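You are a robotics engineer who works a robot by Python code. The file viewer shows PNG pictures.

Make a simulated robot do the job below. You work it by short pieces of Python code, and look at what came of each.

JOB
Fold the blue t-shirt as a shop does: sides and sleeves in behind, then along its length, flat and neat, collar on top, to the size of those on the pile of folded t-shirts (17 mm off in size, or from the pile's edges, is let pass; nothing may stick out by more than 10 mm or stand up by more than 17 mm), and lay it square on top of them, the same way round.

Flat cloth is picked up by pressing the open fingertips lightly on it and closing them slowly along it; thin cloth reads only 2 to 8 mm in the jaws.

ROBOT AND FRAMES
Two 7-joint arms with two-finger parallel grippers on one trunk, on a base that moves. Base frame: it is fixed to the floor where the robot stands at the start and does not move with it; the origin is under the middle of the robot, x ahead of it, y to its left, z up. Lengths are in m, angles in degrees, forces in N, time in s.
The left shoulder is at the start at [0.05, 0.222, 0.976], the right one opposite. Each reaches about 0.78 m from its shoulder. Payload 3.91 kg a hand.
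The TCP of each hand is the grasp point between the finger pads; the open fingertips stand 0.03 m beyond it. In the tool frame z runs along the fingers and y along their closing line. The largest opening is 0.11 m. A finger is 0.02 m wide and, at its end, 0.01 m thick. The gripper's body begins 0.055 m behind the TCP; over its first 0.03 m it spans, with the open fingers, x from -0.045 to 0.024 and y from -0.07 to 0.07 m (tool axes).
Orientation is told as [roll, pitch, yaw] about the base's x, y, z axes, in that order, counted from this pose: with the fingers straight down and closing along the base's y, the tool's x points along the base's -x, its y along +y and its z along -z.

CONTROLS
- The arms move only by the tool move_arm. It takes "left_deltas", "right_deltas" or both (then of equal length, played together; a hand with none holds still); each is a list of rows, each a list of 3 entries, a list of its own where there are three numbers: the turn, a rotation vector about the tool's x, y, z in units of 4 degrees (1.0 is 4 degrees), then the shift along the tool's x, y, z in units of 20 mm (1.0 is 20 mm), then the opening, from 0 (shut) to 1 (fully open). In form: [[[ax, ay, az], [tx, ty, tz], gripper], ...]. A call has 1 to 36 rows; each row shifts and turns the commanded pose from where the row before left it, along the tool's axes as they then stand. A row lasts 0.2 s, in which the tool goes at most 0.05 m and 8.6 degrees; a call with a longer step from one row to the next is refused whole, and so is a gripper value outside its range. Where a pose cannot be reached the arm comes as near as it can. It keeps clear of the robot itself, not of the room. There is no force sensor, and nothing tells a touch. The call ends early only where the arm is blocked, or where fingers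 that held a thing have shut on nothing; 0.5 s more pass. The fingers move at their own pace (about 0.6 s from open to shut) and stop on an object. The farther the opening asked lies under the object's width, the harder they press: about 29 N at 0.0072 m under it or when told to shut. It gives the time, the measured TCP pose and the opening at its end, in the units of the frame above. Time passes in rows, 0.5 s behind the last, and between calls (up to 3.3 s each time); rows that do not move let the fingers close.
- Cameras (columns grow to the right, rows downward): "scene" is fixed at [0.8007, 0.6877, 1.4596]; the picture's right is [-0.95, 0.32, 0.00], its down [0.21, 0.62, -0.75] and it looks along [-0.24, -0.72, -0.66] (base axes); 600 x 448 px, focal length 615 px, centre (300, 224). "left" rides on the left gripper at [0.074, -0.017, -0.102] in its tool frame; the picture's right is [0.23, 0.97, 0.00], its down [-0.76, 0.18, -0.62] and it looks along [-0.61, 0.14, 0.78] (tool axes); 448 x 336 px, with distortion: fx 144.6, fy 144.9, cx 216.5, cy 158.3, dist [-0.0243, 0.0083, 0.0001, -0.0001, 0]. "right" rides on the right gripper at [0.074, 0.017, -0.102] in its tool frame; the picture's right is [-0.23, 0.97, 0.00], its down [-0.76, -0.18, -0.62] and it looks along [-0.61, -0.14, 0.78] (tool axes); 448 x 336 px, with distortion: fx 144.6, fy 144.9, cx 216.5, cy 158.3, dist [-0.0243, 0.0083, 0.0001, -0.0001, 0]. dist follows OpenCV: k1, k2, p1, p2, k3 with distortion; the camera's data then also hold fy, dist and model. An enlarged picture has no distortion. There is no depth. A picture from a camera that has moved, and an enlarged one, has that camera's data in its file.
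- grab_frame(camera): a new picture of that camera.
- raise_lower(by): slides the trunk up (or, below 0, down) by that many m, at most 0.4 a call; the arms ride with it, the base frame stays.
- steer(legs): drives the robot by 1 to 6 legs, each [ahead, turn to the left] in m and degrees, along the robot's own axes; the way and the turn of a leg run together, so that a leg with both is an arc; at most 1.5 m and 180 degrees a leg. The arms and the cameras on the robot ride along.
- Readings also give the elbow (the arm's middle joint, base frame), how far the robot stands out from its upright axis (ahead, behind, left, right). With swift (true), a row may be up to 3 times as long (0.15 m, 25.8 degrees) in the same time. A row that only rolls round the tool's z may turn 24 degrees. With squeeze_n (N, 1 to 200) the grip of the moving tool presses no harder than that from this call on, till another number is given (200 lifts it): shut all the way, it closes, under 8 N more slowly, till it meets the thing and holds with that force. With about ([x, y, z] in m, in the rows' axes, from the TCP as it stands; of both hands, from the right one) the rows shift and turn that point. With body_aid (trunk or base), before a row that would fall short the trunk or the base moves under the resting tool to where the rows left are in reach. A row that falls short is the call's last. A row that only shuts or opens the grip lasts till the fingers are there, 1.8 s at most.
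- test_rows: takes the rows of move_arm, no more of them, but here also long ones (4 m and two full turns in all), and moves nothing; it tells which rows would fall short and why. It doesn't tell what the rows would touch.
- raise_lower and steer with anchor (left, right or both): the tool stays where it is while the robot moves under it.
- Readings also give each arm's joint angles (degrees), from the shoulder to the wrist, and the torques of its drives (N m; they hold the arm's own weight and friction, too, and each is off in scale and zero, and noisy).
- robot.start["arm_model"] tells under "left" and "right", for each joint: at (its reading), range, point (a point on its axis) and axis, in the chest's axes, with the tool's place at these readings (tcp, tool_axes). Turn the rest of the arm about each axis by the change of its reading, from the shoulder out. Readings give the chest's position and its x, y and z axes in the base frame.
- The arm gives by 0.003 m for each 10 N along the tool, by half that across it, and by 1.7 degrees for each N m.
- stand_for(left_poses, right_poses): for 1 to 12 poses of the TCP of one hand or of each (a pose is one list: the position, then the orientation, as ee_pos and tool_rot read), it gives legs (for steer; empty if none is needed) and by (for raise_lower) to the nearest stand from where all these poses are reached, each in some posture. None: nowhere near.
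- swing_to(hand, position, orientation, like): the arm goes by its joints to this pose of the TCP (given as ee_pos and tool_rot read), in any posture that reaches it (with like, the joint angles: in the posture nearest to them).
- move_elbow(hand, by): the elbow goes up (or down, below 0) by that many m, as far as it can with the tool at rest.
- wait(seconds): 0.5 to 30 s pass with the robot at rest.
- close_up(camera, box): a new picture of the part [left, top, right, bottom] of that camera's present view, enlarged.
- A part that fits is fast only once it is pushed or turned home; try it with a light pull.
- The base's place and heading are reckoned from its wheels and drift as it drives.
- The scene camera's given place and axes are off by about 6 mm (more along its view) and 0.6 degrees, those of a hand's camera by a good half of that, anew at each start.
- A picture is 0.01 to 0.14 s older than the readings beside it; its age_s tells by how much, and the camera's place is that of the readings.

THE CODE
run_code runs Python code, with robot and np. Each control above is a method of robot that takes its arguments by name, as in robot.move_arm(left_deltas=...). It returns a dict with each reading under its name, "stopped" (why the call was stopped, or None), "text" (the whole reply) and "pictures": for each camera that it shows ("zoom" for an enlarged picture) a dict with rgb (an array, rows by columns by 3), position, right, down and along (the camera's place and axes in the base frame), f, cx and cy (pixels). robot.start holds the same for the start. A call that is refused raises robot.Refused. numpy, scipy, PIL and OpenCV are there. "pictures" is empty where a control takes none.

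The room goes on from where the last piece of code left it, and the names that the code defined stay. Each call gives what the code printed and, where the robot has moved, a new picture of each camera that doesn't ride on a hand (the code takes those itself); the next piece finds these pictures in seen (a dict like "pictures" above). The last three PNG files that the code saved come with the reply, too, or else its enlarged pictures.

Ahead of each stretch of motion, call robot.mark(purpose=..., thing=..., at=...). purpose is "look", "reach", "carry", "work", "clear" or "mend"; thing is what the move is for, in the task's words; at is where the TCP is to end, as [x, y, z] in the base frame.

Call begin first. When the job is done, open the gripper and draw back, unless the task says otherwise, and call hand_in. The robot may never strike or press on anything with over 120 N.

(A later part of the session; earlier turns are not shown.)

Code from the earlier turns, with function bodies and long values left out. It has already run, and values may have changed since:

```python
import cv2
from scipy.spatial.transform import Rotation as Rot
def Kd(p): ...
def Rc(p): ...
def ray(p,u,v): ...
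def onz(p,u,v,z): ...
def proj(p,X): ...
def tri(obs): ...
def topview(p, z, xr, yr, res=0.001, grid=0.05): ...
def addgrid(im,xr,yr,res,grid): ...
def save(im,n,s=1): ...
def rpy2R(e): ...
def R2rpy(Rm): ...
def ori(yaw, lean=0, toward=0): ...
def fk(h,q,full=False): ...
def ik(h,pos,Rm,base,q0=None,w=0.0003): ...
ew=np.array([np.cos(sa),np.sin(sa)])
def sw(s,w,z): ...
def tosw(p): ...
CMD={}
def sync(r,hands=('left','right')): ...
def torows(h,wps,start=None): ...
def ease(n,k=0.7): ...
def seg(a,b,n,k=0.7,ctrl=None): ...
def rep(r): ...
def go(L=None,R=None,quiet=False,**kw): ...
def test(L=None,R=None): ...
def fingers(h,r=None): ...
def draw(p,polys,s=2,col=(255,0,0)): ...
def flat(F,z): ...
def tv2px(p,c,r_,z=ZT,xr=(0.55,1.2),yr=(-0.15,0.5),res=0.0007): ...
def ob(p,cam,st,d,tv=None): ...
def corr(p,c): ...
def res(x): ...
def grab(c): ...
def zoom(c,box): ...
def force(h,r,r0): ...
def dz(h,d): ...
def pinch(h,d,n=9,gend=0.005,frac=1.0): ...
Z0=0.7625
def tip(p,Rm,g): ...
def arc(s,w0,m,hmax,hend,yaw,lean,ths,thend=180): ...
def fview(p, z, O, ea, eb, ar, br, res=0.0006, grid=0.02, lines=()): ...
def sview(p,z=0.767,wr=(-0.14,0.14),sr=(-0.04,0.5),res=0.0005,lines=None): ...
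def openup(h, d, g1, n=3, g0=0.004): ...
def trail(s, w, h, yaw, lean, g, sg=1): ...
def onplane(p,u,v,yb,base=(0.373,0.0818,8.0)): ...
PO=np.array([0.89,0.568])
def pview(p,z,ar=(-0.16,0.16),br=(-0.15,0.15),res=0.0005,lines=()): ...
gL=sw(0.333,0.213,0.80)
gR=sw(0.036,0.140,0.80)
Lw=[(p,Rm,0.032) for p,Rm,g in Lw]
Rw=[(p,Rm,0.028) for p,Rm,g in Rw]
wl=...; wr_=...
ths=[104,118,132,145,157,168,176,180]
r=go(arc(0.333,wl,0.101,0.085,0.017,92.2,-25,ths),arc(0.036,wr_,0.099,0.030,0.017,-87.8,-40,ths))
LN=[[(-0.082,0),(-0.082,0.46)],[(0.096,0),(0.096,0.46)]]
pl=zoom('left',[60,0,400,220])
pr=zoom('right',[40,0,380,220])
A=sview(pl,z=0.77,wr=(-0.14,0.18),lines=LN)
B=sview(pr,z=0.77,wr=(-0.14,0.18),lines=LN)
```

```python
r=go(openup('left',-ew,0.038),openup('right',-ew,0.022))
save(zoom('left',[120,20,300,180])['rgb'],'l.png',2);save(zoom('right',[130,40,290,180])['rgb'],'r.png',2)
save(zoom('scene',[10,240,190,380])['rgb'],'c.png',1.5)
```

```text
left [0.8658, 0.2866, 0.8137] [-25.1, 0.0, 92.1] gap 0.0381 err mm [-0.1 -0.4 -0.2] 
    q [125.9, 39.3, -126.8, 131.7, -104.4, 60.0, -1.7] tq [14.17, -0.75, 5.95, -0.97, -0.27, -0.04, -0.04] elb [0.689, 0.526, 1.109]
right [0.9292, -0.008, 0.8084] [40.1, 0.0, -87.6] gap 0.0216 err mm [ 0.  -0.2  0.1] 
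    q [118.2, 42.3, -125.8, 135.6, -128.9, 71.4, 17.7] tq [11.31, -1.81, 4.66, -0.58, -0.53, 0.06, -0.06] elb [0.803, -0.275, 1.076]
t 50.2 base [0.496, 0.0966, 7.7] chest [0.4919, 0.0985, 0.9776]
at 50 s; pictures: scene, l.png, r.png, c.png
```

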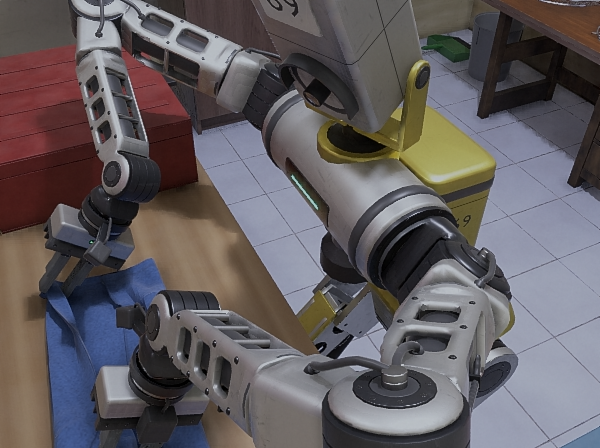

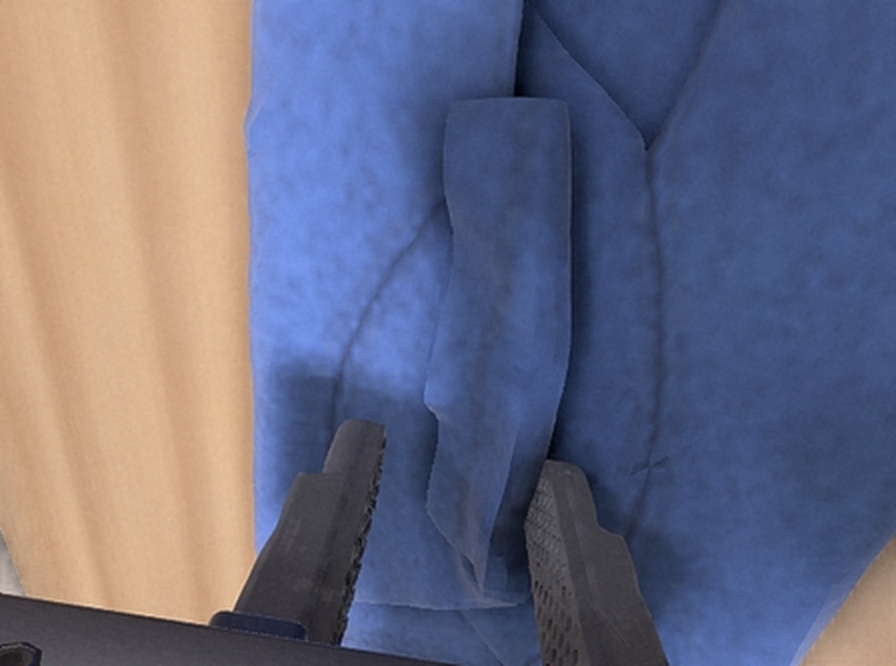

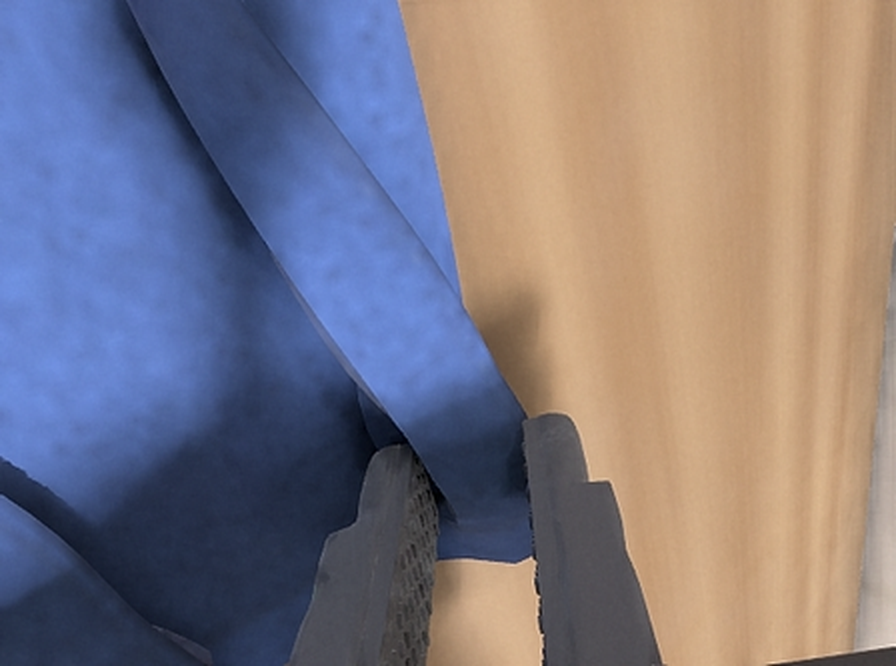

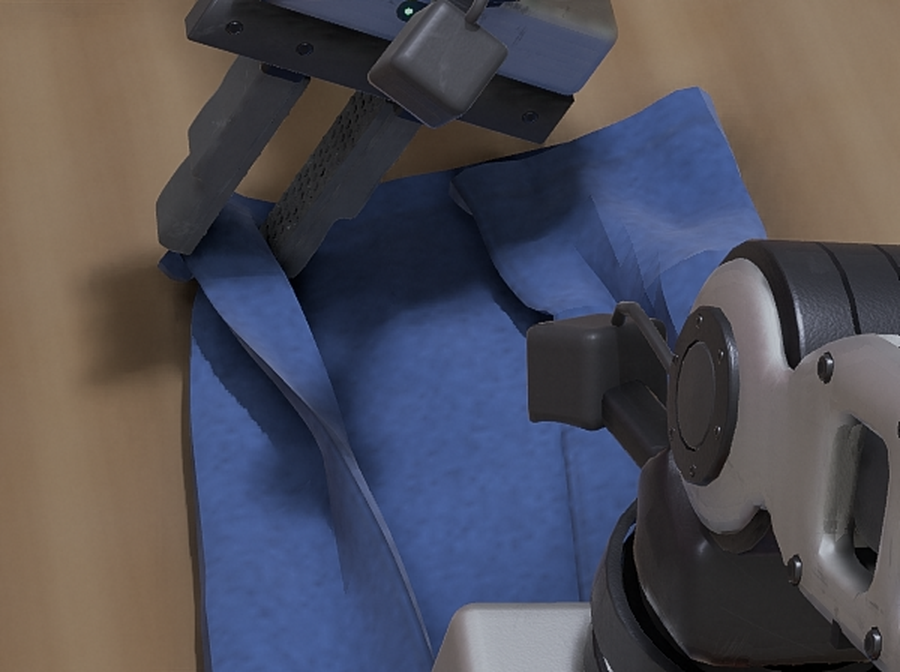

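```python
Lp=[(0.037,0.029,-19,0.039),(0.039,0.024,-12,0.04),(0.038,0.019,-5,0.04),(0.030,0.016,2,0.04),(0.018,0.016,8,0.039),(0.004,0.016,13,0.038),(-0.010,0.016,17,0.036),(-0.022,0.017,20,0.035),(-0.030,0.020,20,0.035)]
Rp=[(0.084,0.029,-36,0.024),(0.079,0.028,-31,0.026),(0.073,0.027,-26,0.028),(0.066,0.026,-20,0.029),(0.059,0.025,-14,0.03),(0.052,0.023,-8,0.03),(0.046,0.021,-3,0.03),(0.041,0.020,0,0.03),(0.037,0.020,0,0.03)]
Lw=[trail(0.331,w,h,92.2,l,g,-1) for w,h,l,g in Lp]; Rw=[trail(0.036,w,h,-87.8,l,g,-1) for w,h,l,g in Rp]
test(Lw,Rw); r=go(Lw,Rw)
save(grab('left')['rgb'],'l.png',2);save(grab('right')['rgb'],'r.png',2)
save(zoom('scene',[10,240,250,448])['rgb'],'c.png',1.5)
```

```text
every row is in reach
left [0.8236, 0.2834, 0.8169] [19.7, 0.3, 92.1] gap 0.0351 err mm [-1.   0.   0.2] 
    q [117.4, 33.8, -120.4, 107.7, -54.6, 81.1, -35.1] tq [15.86, -1.05, 6.47, -0.99, 0.44, 0.03, 0.07] elb [0.723, 0.506, 1.086]
right [0.8937, -0.0092, 0.8128] [0.1, 0.2, -87.6] gap 0.0286 err mm [-0.4 -0.   0.3] 
    q [118.3, 42.2, -118.3, 116.9, -74.9, 73.5, -17.4] tq [13.5, -1.82, 5.5, -0.92, -0.11, -0.01, 0.03] elb [0.803, -0.273, 1.079]
t 52.5 base [0.496, 0.0966, 7.7] chest [0.4919, 0.0985, 0.9768]
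at 53 s; pictures: scene, l.png, r.png, c.png
```

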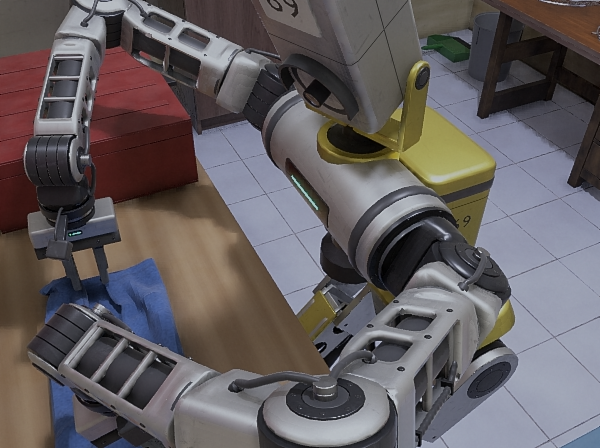

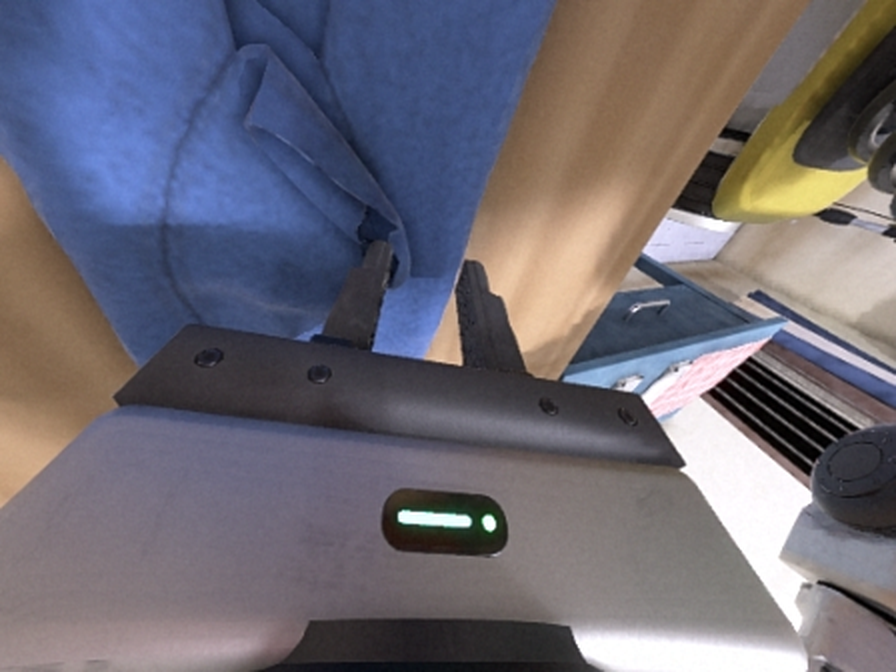

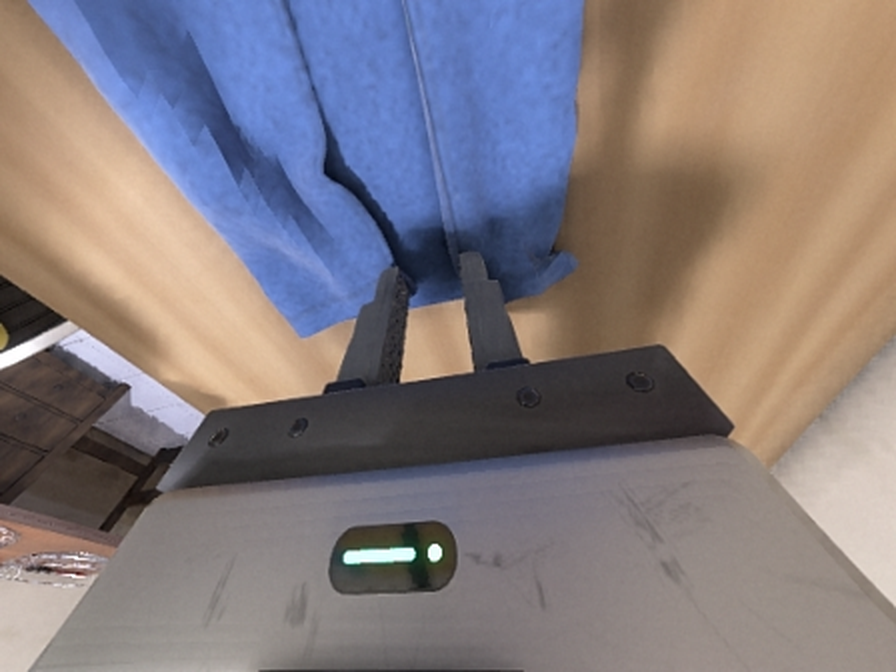

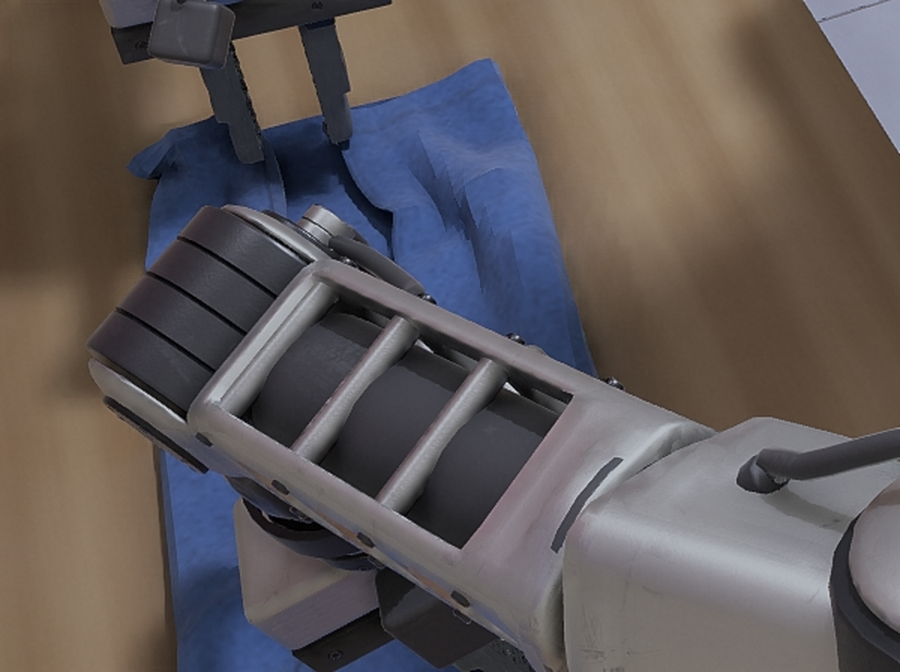

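```python
pl=zoom('left',[70,0,250,170]);pr=zoom('right',[140,60,310,180])
save(pl['rgb'],'l.png',2);save(pr['rgb'],'r.png',2)
pl2=zoom('left',[0,0,320,220]);pr2=zoom('right',[0,0,330,220])
A=sview(pl2,z=0.772,wr=(-0.14,0.18),lines=LN);B=sview(pr2,z=0.77,wr=(-0.14,0.18),lines=LN)
A[:,620:]=B[:,620:];save(A,'a.png')
```

```text
at 53 s; pictures: l.png, r.png, a.png
```

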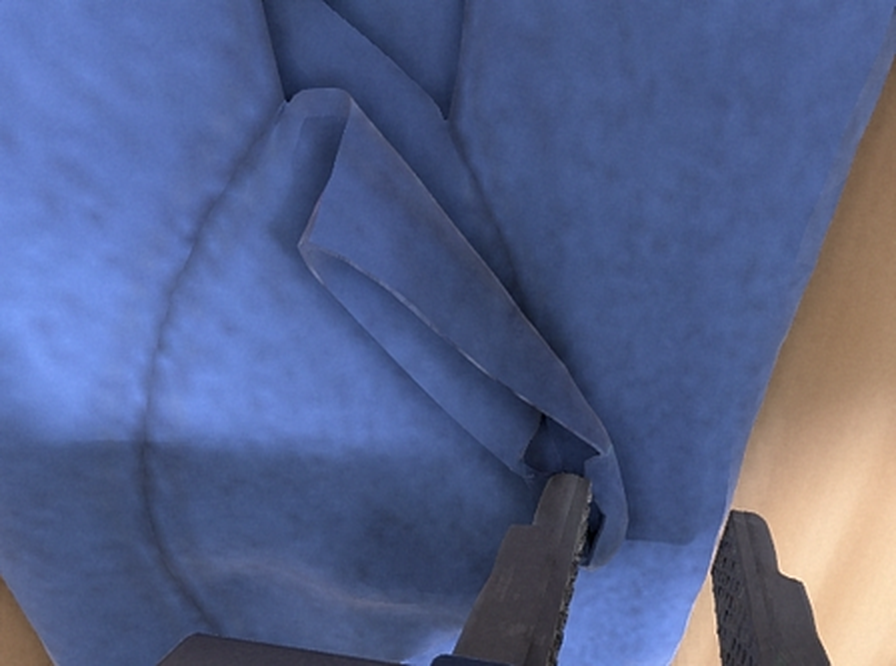

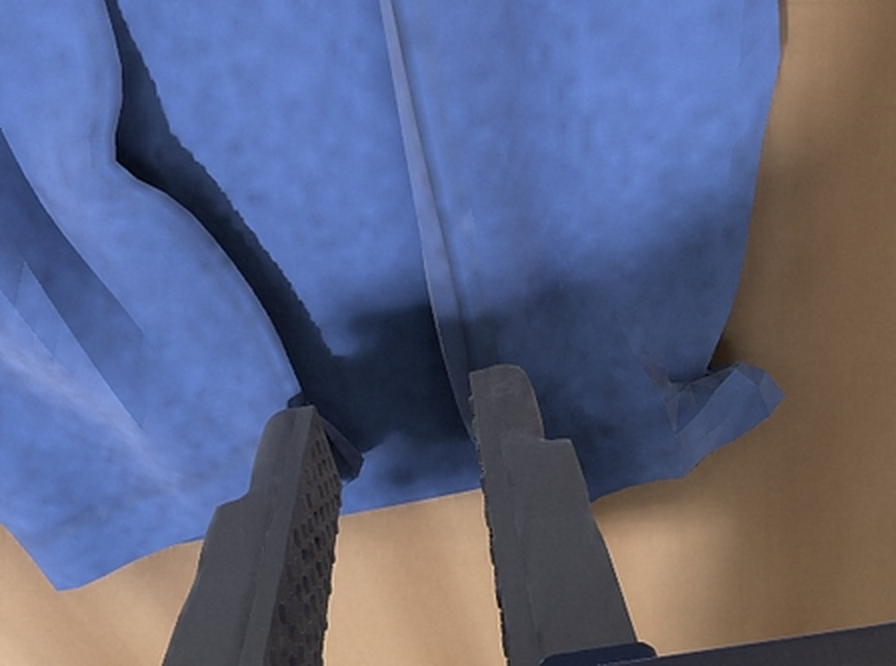

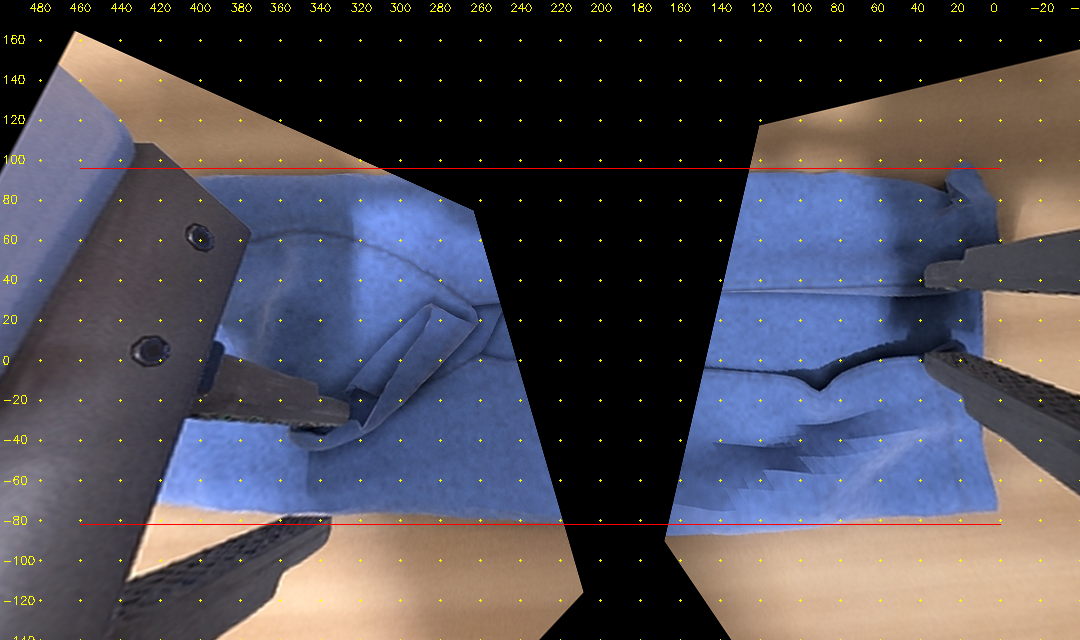

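```python
robot.mark(purpose="mend",thing="far cuff and near flap of the blue t-shirt",at=sw(0.30,-0.055,0.82).tolist())
Lp=[(0.327,-0.036,0.020),(0.321,-0.042,0.020),(0.314,-0.046,0.020),(0.306,-0.046,0.020),(0.298,-0.043,0.020),(0.290,-0.037,0.020),(0.282,-0.030,0.020),(0.276,-0.025,0.021),(0.272,-0.024,0.026)]
Lw=[trail(s_,w,h,92.2,20,0.035,-1) for s_,w,h in Lp]
Rp=[(0.04,0.0,0.021,-4),(0.043,-0.007,0.019,-9),(0.044,-0.009,0.013,-12),(0.043,-0.009,0.008,-12),(0.039,-0.009,0.0065,-12),(0.034,-0.010,0.0065,-12),(0.029,-0.011,0.0065,-12),(0.027,-0.011,0.008,-12),(0.027,-0.011,0.022,-12)]
Rw=[trail(s_,w,h,-87.8,l,0.036,1) for s_,w,h,l in Rp]
r=go(Lw,Rw)
pl=zoom('left',[70,40,270,200]);pr=zoom('right',[140,60,330,200])
save(pl['rgb'],'l.png',2);save(pr['rgb'],'r.png',2)
save(zoom('scene',[10,240,250,448])['rgb'],'c.png',1.5)
```

```text
left [0.8324, 0.2246, 0.8225] [19.8, 0.2, 92.1] gap 0.0351 err mm [-0.5 -0.  -0.2] 
    q [115.8, 23.6, -117.1, 102.7, -51.1, 79.5, -30.5] tq [16.29, 0.12, 6.31, -1.21, 0.46, 0.09, -0.03] elb [0.752, 0.461, 1.092]
right [0.8726, -0.0198, 0.8178] [11.9, 0.1, -87.6] gap 0.0356 err mm [-0.2 -0.8  0.2] 
    q [123.8, 46.3, -121.2, 130.9, -88.3, 70.0, -4.7] tq [10.85, -3.92, 5.16, -1.05, -0.16, -0.03, 0.03] elb [0.783, -0.292, 1.09]
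t 55.1 base [0.496, 0.0966, 7.7] chest [0.4921, 0.0984, 0.9779]
at 55 s; pictures: scene, l.png, r.png, c.png
```

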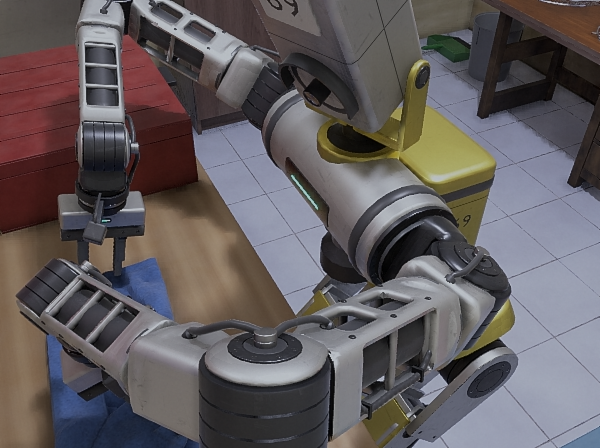

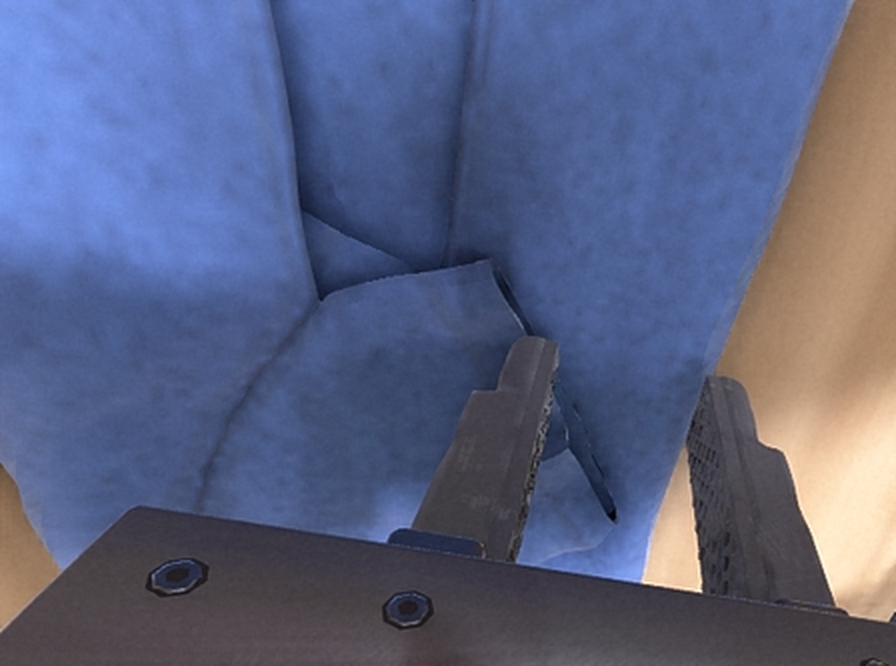

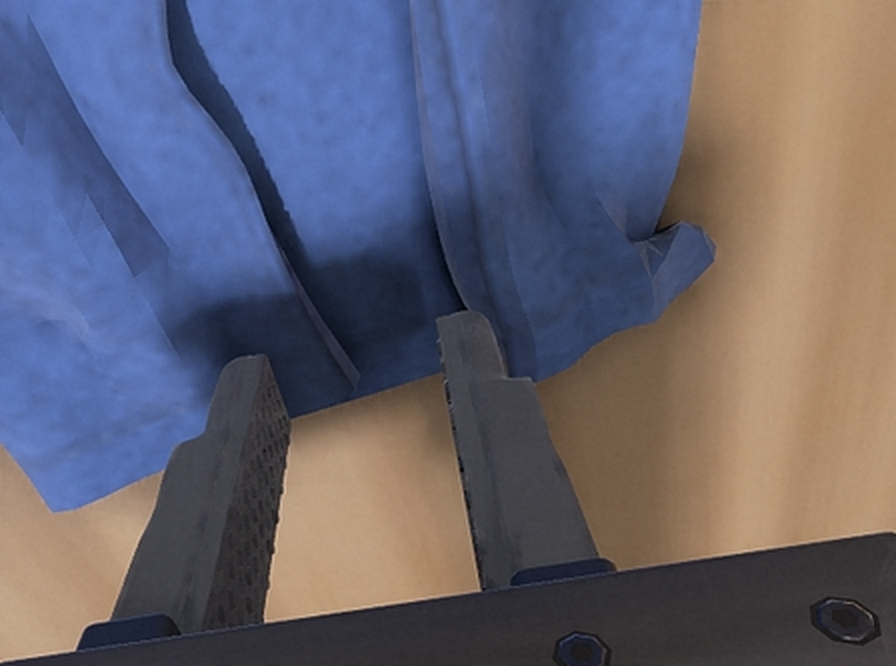

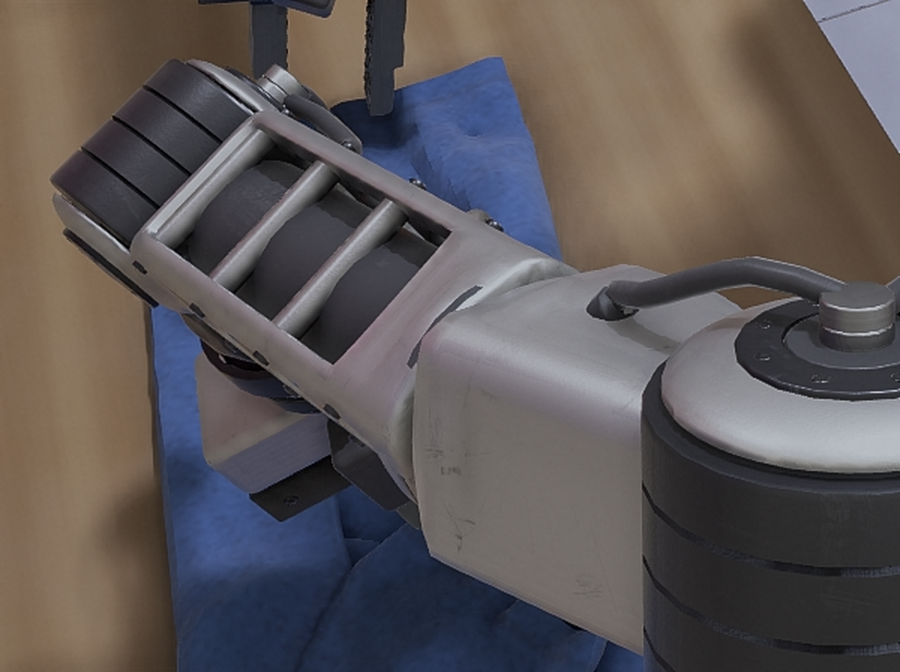

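```python
pe_=zoom('right',[245,85,315,145]);save(pe_['rgb'],'a.png',2)
pr2=zoom('right',[40,0,380,220]);save(sview(pr2,z=0.77,wr=(-0.12,0.13),sr=(-0.03,0.17),res=0.0003,lines=LN),'b.png')
save(zoom('left',[300,0,448,170])['rgb'],'c.png',2)
```

```text
at 55 s; pictures: a.png, b.png, c.png
```

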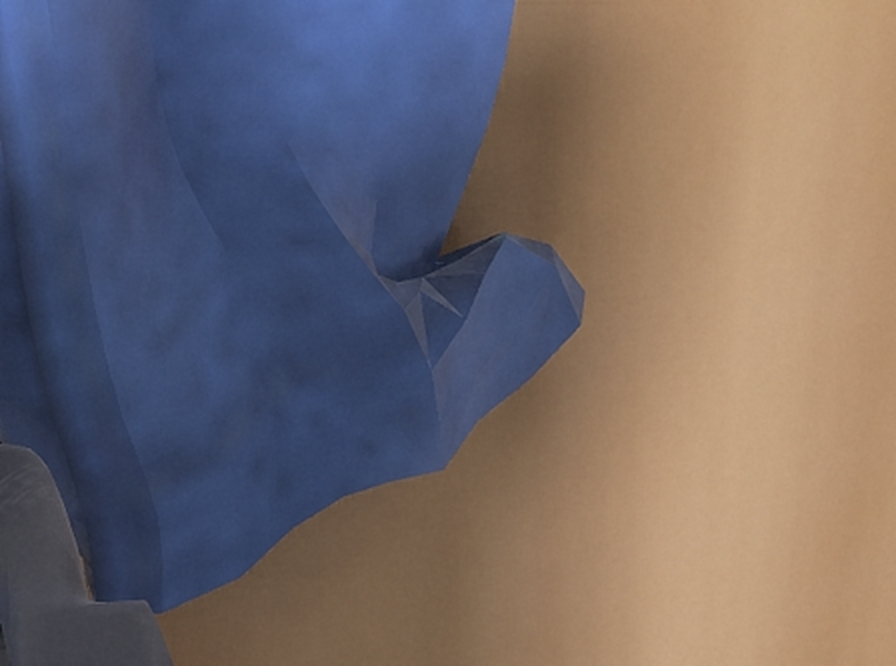

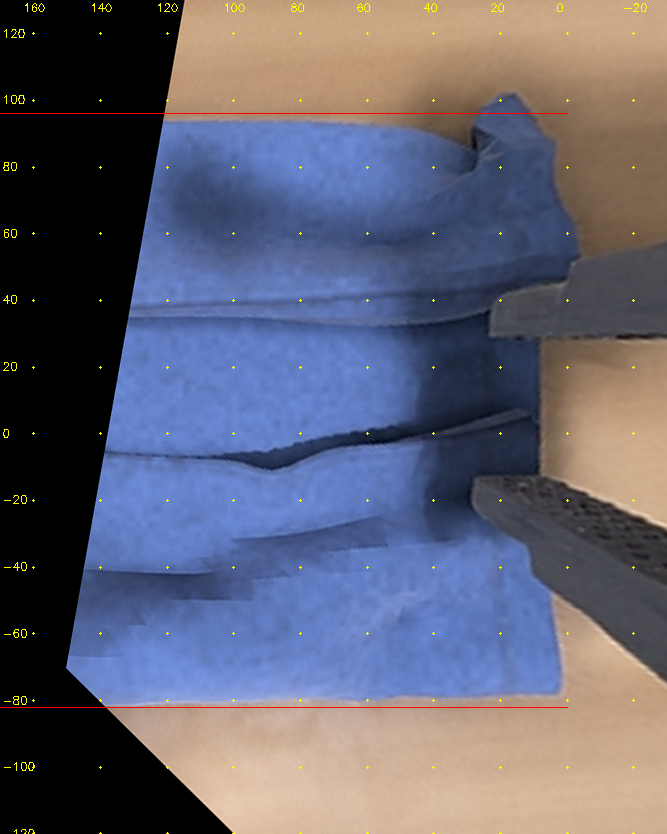

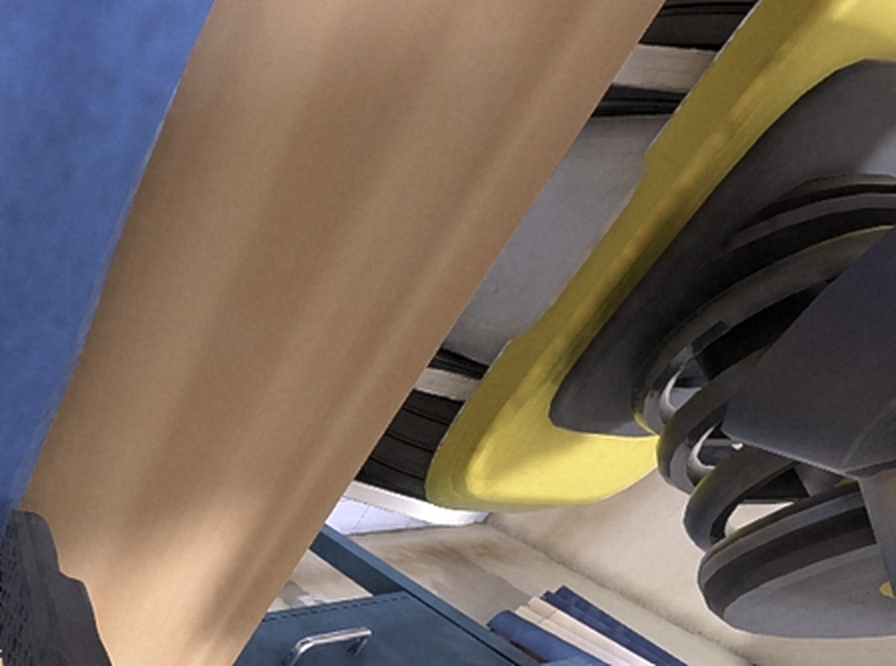

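```python
ps=zoom('scene',[260,190,560,448]);pl=zoom('left',[300,0,448,170])
def boxdraw(p,items,base,s=2):
    Rb=Rot.from_euler('z',base[2],degrees=True).as_matrix();im=cv2.resize(p['rgb'],None,fx=s,fy=s,interpolation=cv2.INTER_CUBIC)
    for P,col in items:
        W=np.array(P)@Rb.T+[base[0],base[1],0]
        cv2.polylines(im,[np.round(proj(p,W)*s).astype(np.int32)],False,col,1)
    return im
b=(0.492,0.0985,7.7);th=np.linspace(0,2*np.pi,40)
it=[([[0.03+0.05*np.cos(t),y,0.81+0.05*np.sin(t)] for t in th],(255,0,0)) for y in (-0.05,0.05)]
it+=[([[-0.2,0.18,z],[-0.03,0.18,z],[-0.03,-0.18,z],[-0.2,-0.18,z]],(0,255,0)) for z in (0.70,)]
save(boxdraw(ps,it,b),'a.png');save(boxdraw(pl,it,b),'b.png');print(ps['rgb'].shape,pl['rgb'].shape)
```

```text
(448, 600, 3) (333, 448, 3)
at 55 s; pictures: a.png, b.png
```

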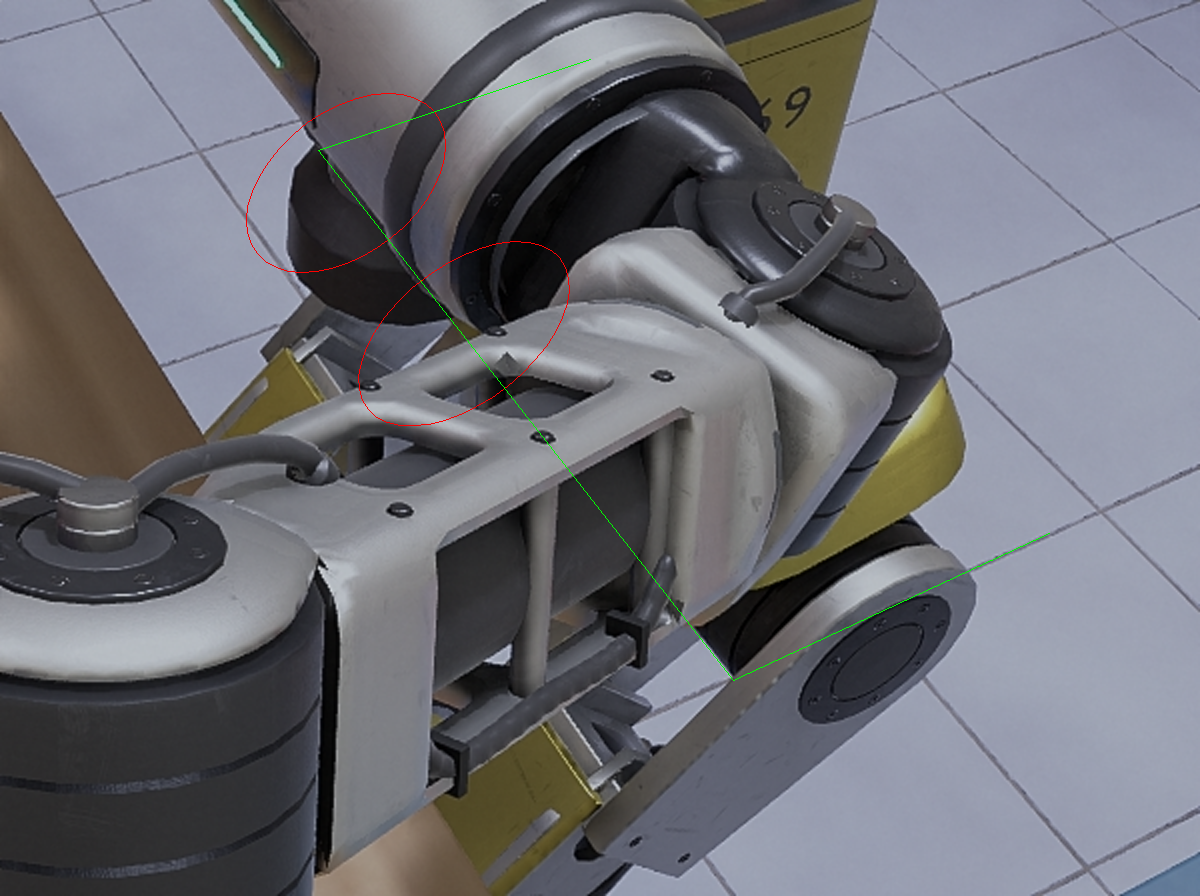

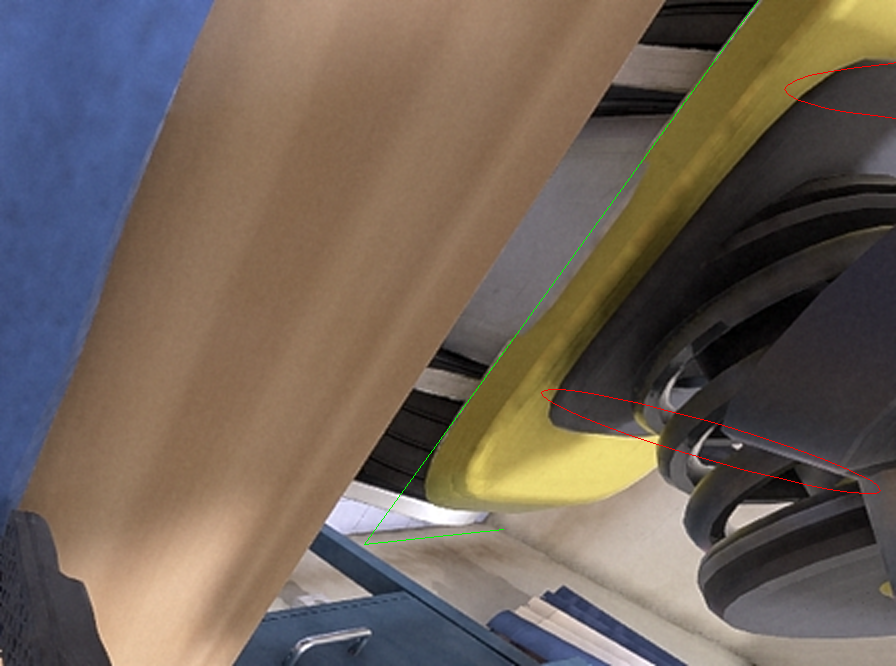

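```python
def ori2(yaw,la,lb,head):
    # lean la toward direction 'head', lb toward head+90
    a=np.radians(head); v=la*np.array([np.cos(a),np.sin(a)])+lb*np.array([-np.sin(a),np.cos(a)])
    return ori(yaw,np.linalg.norm(v),np.degrees(np.arctan2(v[1],v[0])))
def armpts(h,q,base):
    bx,by,hd,cz=base; Rb=Rot.from_euler('z',hd,degrees=True).as_matrix()
    T,A,pts,_=fk(h,q,True); W=lambda p:Rb@p+[bx,by,cz]; S_=[]
    for a,b,rad in [(pts[1],pts[3],.055),(pts[3],pts[5],.047),(pts[5],T-0.10*A[:,2],.045)]:
        S_+=[(W(a+(b-a)*t),rad) for t in np.linspace(0,1,9)]
    S_+=[(W(T+A@[0.074,0.017*(1 if h=='right' else -1),-0.105]),0.022),(W(T+A@[-0.025,0,-0.085]),0.025)]+[(W(T+A@[0,y,-0.075]),0.025) for y in(-.04,0,.04)]
    return S_
def clear(ql,qr,base):
    return round(min(np.linalg.norm(a-b)-ra-rb for a,ra in armpts('left',ql,base) for b,rb in armpts('right',qr,base)),3)
def chk(base,poses):
    ql=np.array([120,35,-122,100,-68,70,55.]);qr=np.array([120,35,-122,100,-68,70,60.])
    for n,a,b in poses:
        ql,el,_=ik('left',a[0],a[1],base,ql,w=0.001);qr,er,eb=ik('right',b[0],b[1],base,qr,w=0.001)
        print(f'{n:8s}',ql,el,qr,er,'clear',clear(ql,qr,base),eb)
def pairC(s_,h,ls,lo=(8,12),g=0):
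    return tip(sw(s_,0.073,Z0+h),ori2(182.2,lo[0],ls,2.2),g),tip(sw(s_,-0.057,Z0+h),ori2(-177.8,-lo[1],ls,2.2),g)
poses=[('start',*pairC(0.41,0,0)),('top',*pairC(0.23,0.17,0)),('end',*pairC(0.06,0.02,-20)),('brush',*pairC(-0.02,0.02,0)),('pinch',*pairC(0.045,0,0)),('lift',*pairC(0.15,0.25,0))]
for hd in (7.7,-4,-12): print(hd);chk((0.492,0.0985,hd,0.977),poses)
PA=13.3; pa=np.radians(PA); pe=np.array([np.cos(pa),np.sin(pa)]); pf=np.array([-np.sin(pa),np.cos(pa)])
def pp(a,b,z): return np.r_[PO+a*pe+b*pf,z]
def pairP(a,z,la=(0,0),lo=(0,22),g=0):
    return tip(pp(a,0.062,z),ori2(PA+270,la[0],lo[0],PA),g),tip(pp(a,-0.062,z),ori2(PA-90,la[1],-lo[1],PA),g)
for base in [(0.538,0.112,32,0.977),(0.54,0.129,32,0.977),(0.54,0.129,32,1.05)]:
    print(base);chk(base,[('hang',*pairP(-0.10,0.98)),('mid',*pairP(-0.03,0.90)),('end',*pairP(0.055,0.805)),('open',*pairP(0.07,0.80))])
```

```text
7.7
start    [ 113.   35. -124.   87.  -65.   78.   37.] 0.0 [  90.  -22.  -90.   76. -102.   89.  103.] 0.0202 clear 0.041 [0.82  0.05  0.978]
top      [ 124.    8. -110.   68.  -48.   96.   49.] 0.0 [106.   4. -70. 104. -81. 109. 108.] 0.0 clear 0.036 [ 0.854 -0.081  1.064]
end      [ 93. -22. -90.  48. -90. 105.  64.] 0.0395 [ 95.  63. -93. 143. -96.  69.  87.] 0.0121 clear 0.017 [ 0.757 -0.348  0.99 ]
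brush    [ 93. -22. -90.  48. -80.  86.  65.] 0.0421 [ 110.   63. -105.  143.  -92.   84.   85.] 0.0127 clear 0.018 [ 0.748 -0.351  1.023]
pinch    [ 91. -22. -90.  42. -83.  94.  58.] 0.0022 [ 105.   46. -105.  142.  -99.   82.  102.] 0.0 clear 0.032 [ 0.81  -0.286  1.029]
lift     [122. -11. -94.  37. -55. 114.  48.] 0.0 [129.  22. -79. 106. -60. 103.  95.] 0.0 clear 0.031 [ 0.8   -0.178  1.158]
-4
start    [ 120.   54. -131.  100.  -69.   79.   42.] 0.0 [  89.  -22.  -90.   83. -104.   79.   99.] 0.0653 clear 0.063 [ 0.803 -0.016  0.973]
top      [ 129.   25. -116.   83.  -48.   93.   56.] 0.0 [108.  -6. -72.  96. -82. 105.  98.] 0.0 clear 0.041 [ 0.807 -0.096  1.074]
end      [ 105.  -21. -123.   41.  -54.   99.   60.] 0.0 [  80.   47.  -78.  137. -100.   77.   83.] 0.0 clear 0.04 [ 0.725 -0.347  0.945]
brush    [ 103.  -21. -116.   38.  -51.   86.   60.] 0.0 [ 87.  49. -82. 137. -99.  94.  81.] 0.0 clear 0.042 [ 0.721 -0.353  0.969]
pinch    [ 107.   -6. -118.   62.  -53.   77.   64.] 0.0 [  85.   34.  -85.  133. -104.   95.   92.] 0.0 clear 0.042 [ 0.773 -0.293  0.957]
lift     [ 130.    8. -108.   59.  -43.  105.   57.] 0.0 [115.   7. -64.  98. -72. 113.  92.] 0.0 clear 0.038 [ 0.791 -0.163  1.11 ]
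-12
start    [ 126.   70. -132.  107.  -75.   84.   46.] 0.0 [  87.  -22.  -90.   88. -106.   74.   95.] 0.0949 clear 0.083 [ 0.784 -0.058  0.964]
top      [ 132.   37. -117.   92.  -50.   94.   62.] 0.0 [109. -13. -71.  90. -84. 104.  91.] 0.0 clear 0.041 [ 0.775 -0.099  1.074]
end      [ 108.   -8. -122.   58.  -54.   95.   69.] 0.0 [  79.   37.  -77.  130. -100.   78.   78.] 0.0 clear 0.032 [ 0.701 -0.34   0.935]
brush    [ 106.   -7. -115.   56.  -53.   81.   68.] 0.0 [  87.   39.  -82.  130. -100.   94.   76.] 0.0 clear 0.035 [ 0.698 -0.347  0.965]
pinch    [ 108.    6. -118.   74.  -56.   74.   71.] 0.0 [  85.   25.  -85.  126. -104.   94.   86.] 0.0 clear 0.038 [ 0.744 -0.292  0.954]
lift     [ 132.   20. -109.   71.  -45.  105.   64.] 0.0 [114.  -1. -63.  92. -75. 112.  86.] 0.0 clear 0.037 [ 0.76  -0.163  1.108]
(0.538, 0.112, 32, 0.977)
hang     [ 142.   41. -129.   79.  -54.   97.   98.] 0.0 [122.  -6. -92.  65. -59.  76.   2.] 0.0 clear 0.041 [0.882 0.126 1.132]
mid      [ 127.   33. -129.   69.  -56.   87.   96.] 0.0 [112.  -5. -98.  61. -64.  71.  -7.] 0.0 clear 0.037 [0.908 0.133 1.084]
end      [ 107.   18. -128.   40.  -55.   83.   86.] 0.0 [  98.   -9. -101.   40.  -66.   68.  -25.] 0.0 clear 0.044 [0.907 0.16  1.013]
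open     [ 102.   12. -127.   28.  -54.   86.   81.] 0.0 [  96.  -12. -101.   31.  -66.   70.  -31.] 0.0 clear 0.038 [0.897 0.171 1.004]
(0.54, 0.129, 32, 0.977)
hang     [ 144.   41. -130.   83.  -53.   96.  101.] 0.0 [123.  -3. -92.  71. -60.  75.   4.] 0.0 clear 0.039 [0.894 0.128 1.136]
mid      [ 129.   33. -130.   73.  -55.   86.   99.] 0.0 [113.  -1. -98.  67. -64.  70.  -5.] 0.0 clear 0.04 [0.921 0.134 1.088]
end      [ 109.   19. -129.   47.  -54.   81.   90.] 0.0 [  99.   -4. -102.   49.  -67.   66.  -21.] 0.0 clear 0.041 [0.927 0.156 1.021]
open     [ 106.   15. -128.   38.  -54.   83.   87.] 0.0 [  98.   -6. -101.   43.  -67.   67.  -26.] 0.0 clear 0.038 [0.922 0.164 1.013]
(0.54, 0.129, 32, 1.05)
hang     [ 139.   45. -132.   92.  -58.   86.  105.] 0.0 [117.  -1. -96.  80. -66.  67.   8.] 0.0 clear 0.04 [0.913 0.129 1.182]
mid      [ 123.   35. -132.   79.  -59.   77.  101.] 0.0 [ 106.    0. -102.   72.  -70.   62.   -2.] 0.0 clear 0.04 [0.933 0.136 1.128]
end      [ 102.   19. -129.   48.  -57.   73.   91.] 0.0 [  92.   -4. -104.   49.  -71.   60.  -22.] 0.0 clear 0.039 [0.928 0.159 1.054]
open     [  98.   15. -128.   38.  -56.   76.   87.] 0.0 [  90.   -6. -103.   42.  -70.   61.  -27.] 0.0 clear 0.043 [0.922 0.166 1.045]
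at 55 s; pictures: none, as the robot has not moved
```

```python
robot.mark(purpose="reach",thing="shoulders of the blue t-shirt",at=sw(0.405,0.073,0.795).tolist())
a=CMD['left'];b=CMD['right']
tl=tip(sw(0.34,0.105,Z0+0.12),ori2(174.2,8,0,-5.8),0.04); tr=tip(sw(0.27,-0.02,Z0+0.12),ori2(-185.8,-12,0,-5.8),0.04)
Lw=seg(a,tl,15,k=0.3,ctrl=a[0]+[0.01,0.02,0.12]);Rw=seg(b,tr,15,k=0.3,ctrl=b[0]+[0,0.03,0.13])
t=test(Lw,Rw)
if 'every row is in reach' in t['text']:
    r=go(Lw,Rw)
    r=robot.steer(legs=[[0,8]]);sync(r);rep(r)
    P6={c:grab(c) for c in ['left','right']}
    save(P6['left']['rgb'],'l.png',2);save(P6['right']['rgb'],'r.png',2)
```

```text
every row is in reach
left [0.9694, 0.2974, 0.9116] [-0.1, -8.1, 174.1] gap 0.0381 err mm [-0.1  0.  -0.6] 
    q [123.8, 18.3, -124.7, 71.0, -48.7, 89.3, 26.3] tq [20.47, 0.04, 5.34, -2.24, 0.2, -0.02, 0.05] elb [0.746, 0.435, 1.128]
right [0.8368, 0.2238, 0.9113] [0.1, 12.1, 174.3] gap 0.0386 err mm [-0.1  0.1 -0.5] 
    q [134.8, -4.1, -109.9, 94.1, -56.3, 71.7, 98.7] tq [12.5, 6.82, 3.92, -2.54, -0.27, -0.05, -0.06] elb [0.778, -0.048, 1.181]
t 58.6 base [0.496, 0.0966, 7.7] chest [0.492, 0.0985, 0.9773]
left [0.9364, 0.3621, 0.9118] [-0.1, -8.0, -178.0] gap 0.0381 err mm [0. 0. 0.] 
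    q [123.9, 18.4, -124.7, 71.3, -48.8, 89.2, 26.3] tq [19.01, -0.34, 5.49, -2.6, 0.22, 0.13, 0.04] elb [0.695, 0.467, 1.128]
right [0.8158, 0.2709, 0.9114] [0.1, 12.1, -177.6] gap 0.0386 err mm [0. 0. 0.] 
    q [134.8, -4.0, -109.9, 94.1, -56.4, 71.7, 98.7] tq [11.96, 7.02, 4.06, -2.55, -0.21, -0.03, -0.04] elb [0.796, -0.006, 1.181]
t 59.7 base [0.4904, 0.0976, 15.6] chest [0.492, 0.0985, 0.9773]
at 60 s; pictures: scene, l.png, r.png
```

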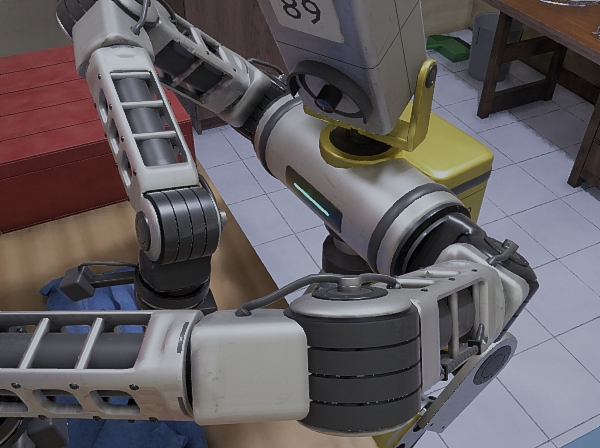

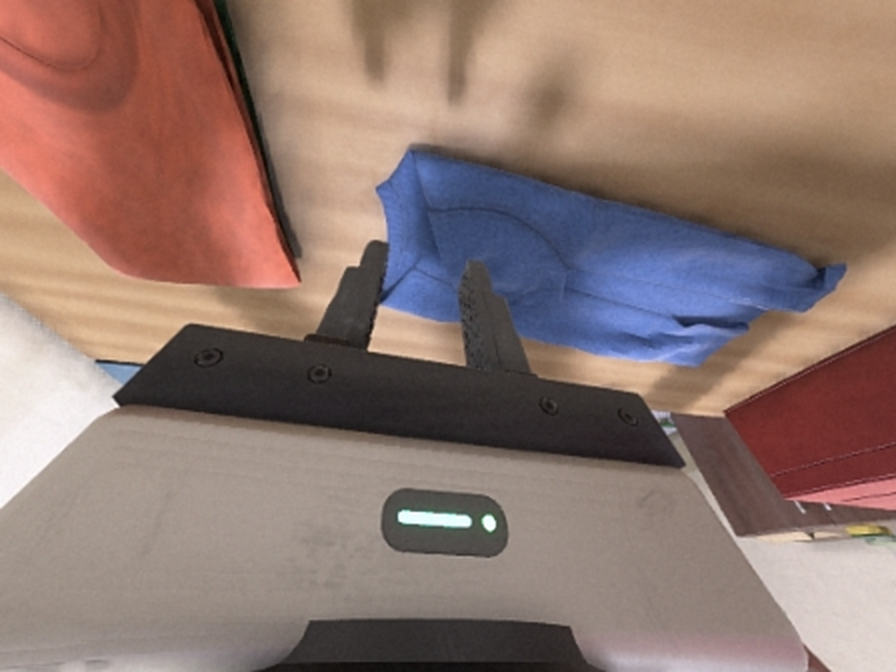

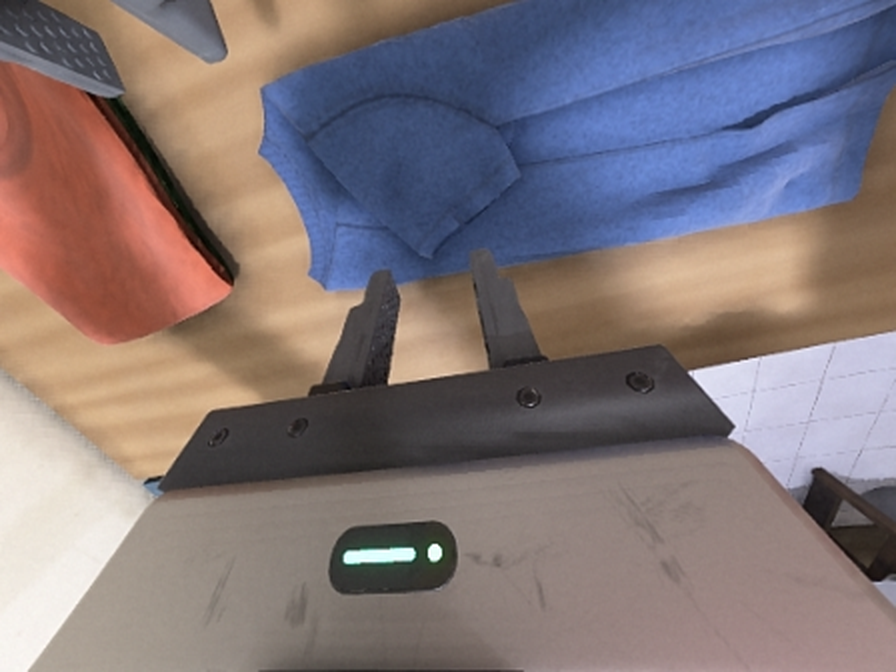

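```python
pl=zoom('left',[170,50,440,200]);pr=zoom('right',[110,0,448,170])
save(np.vstack([sview(pl,z=0.768,wr=(-0.12,0.13),lines=LN),sview(pr,z=0.768,wr=(-0.12,0.13),lines=LN)]),'a.png')
save(zoom('left',[175,60,295,170])['rgb'],'b.png',2)
save(zoom('left',[320,100,440,195])['rgb'],'c.png',2)
```

```text
at 60 s; pictures: a.png, b.png, c.png
```

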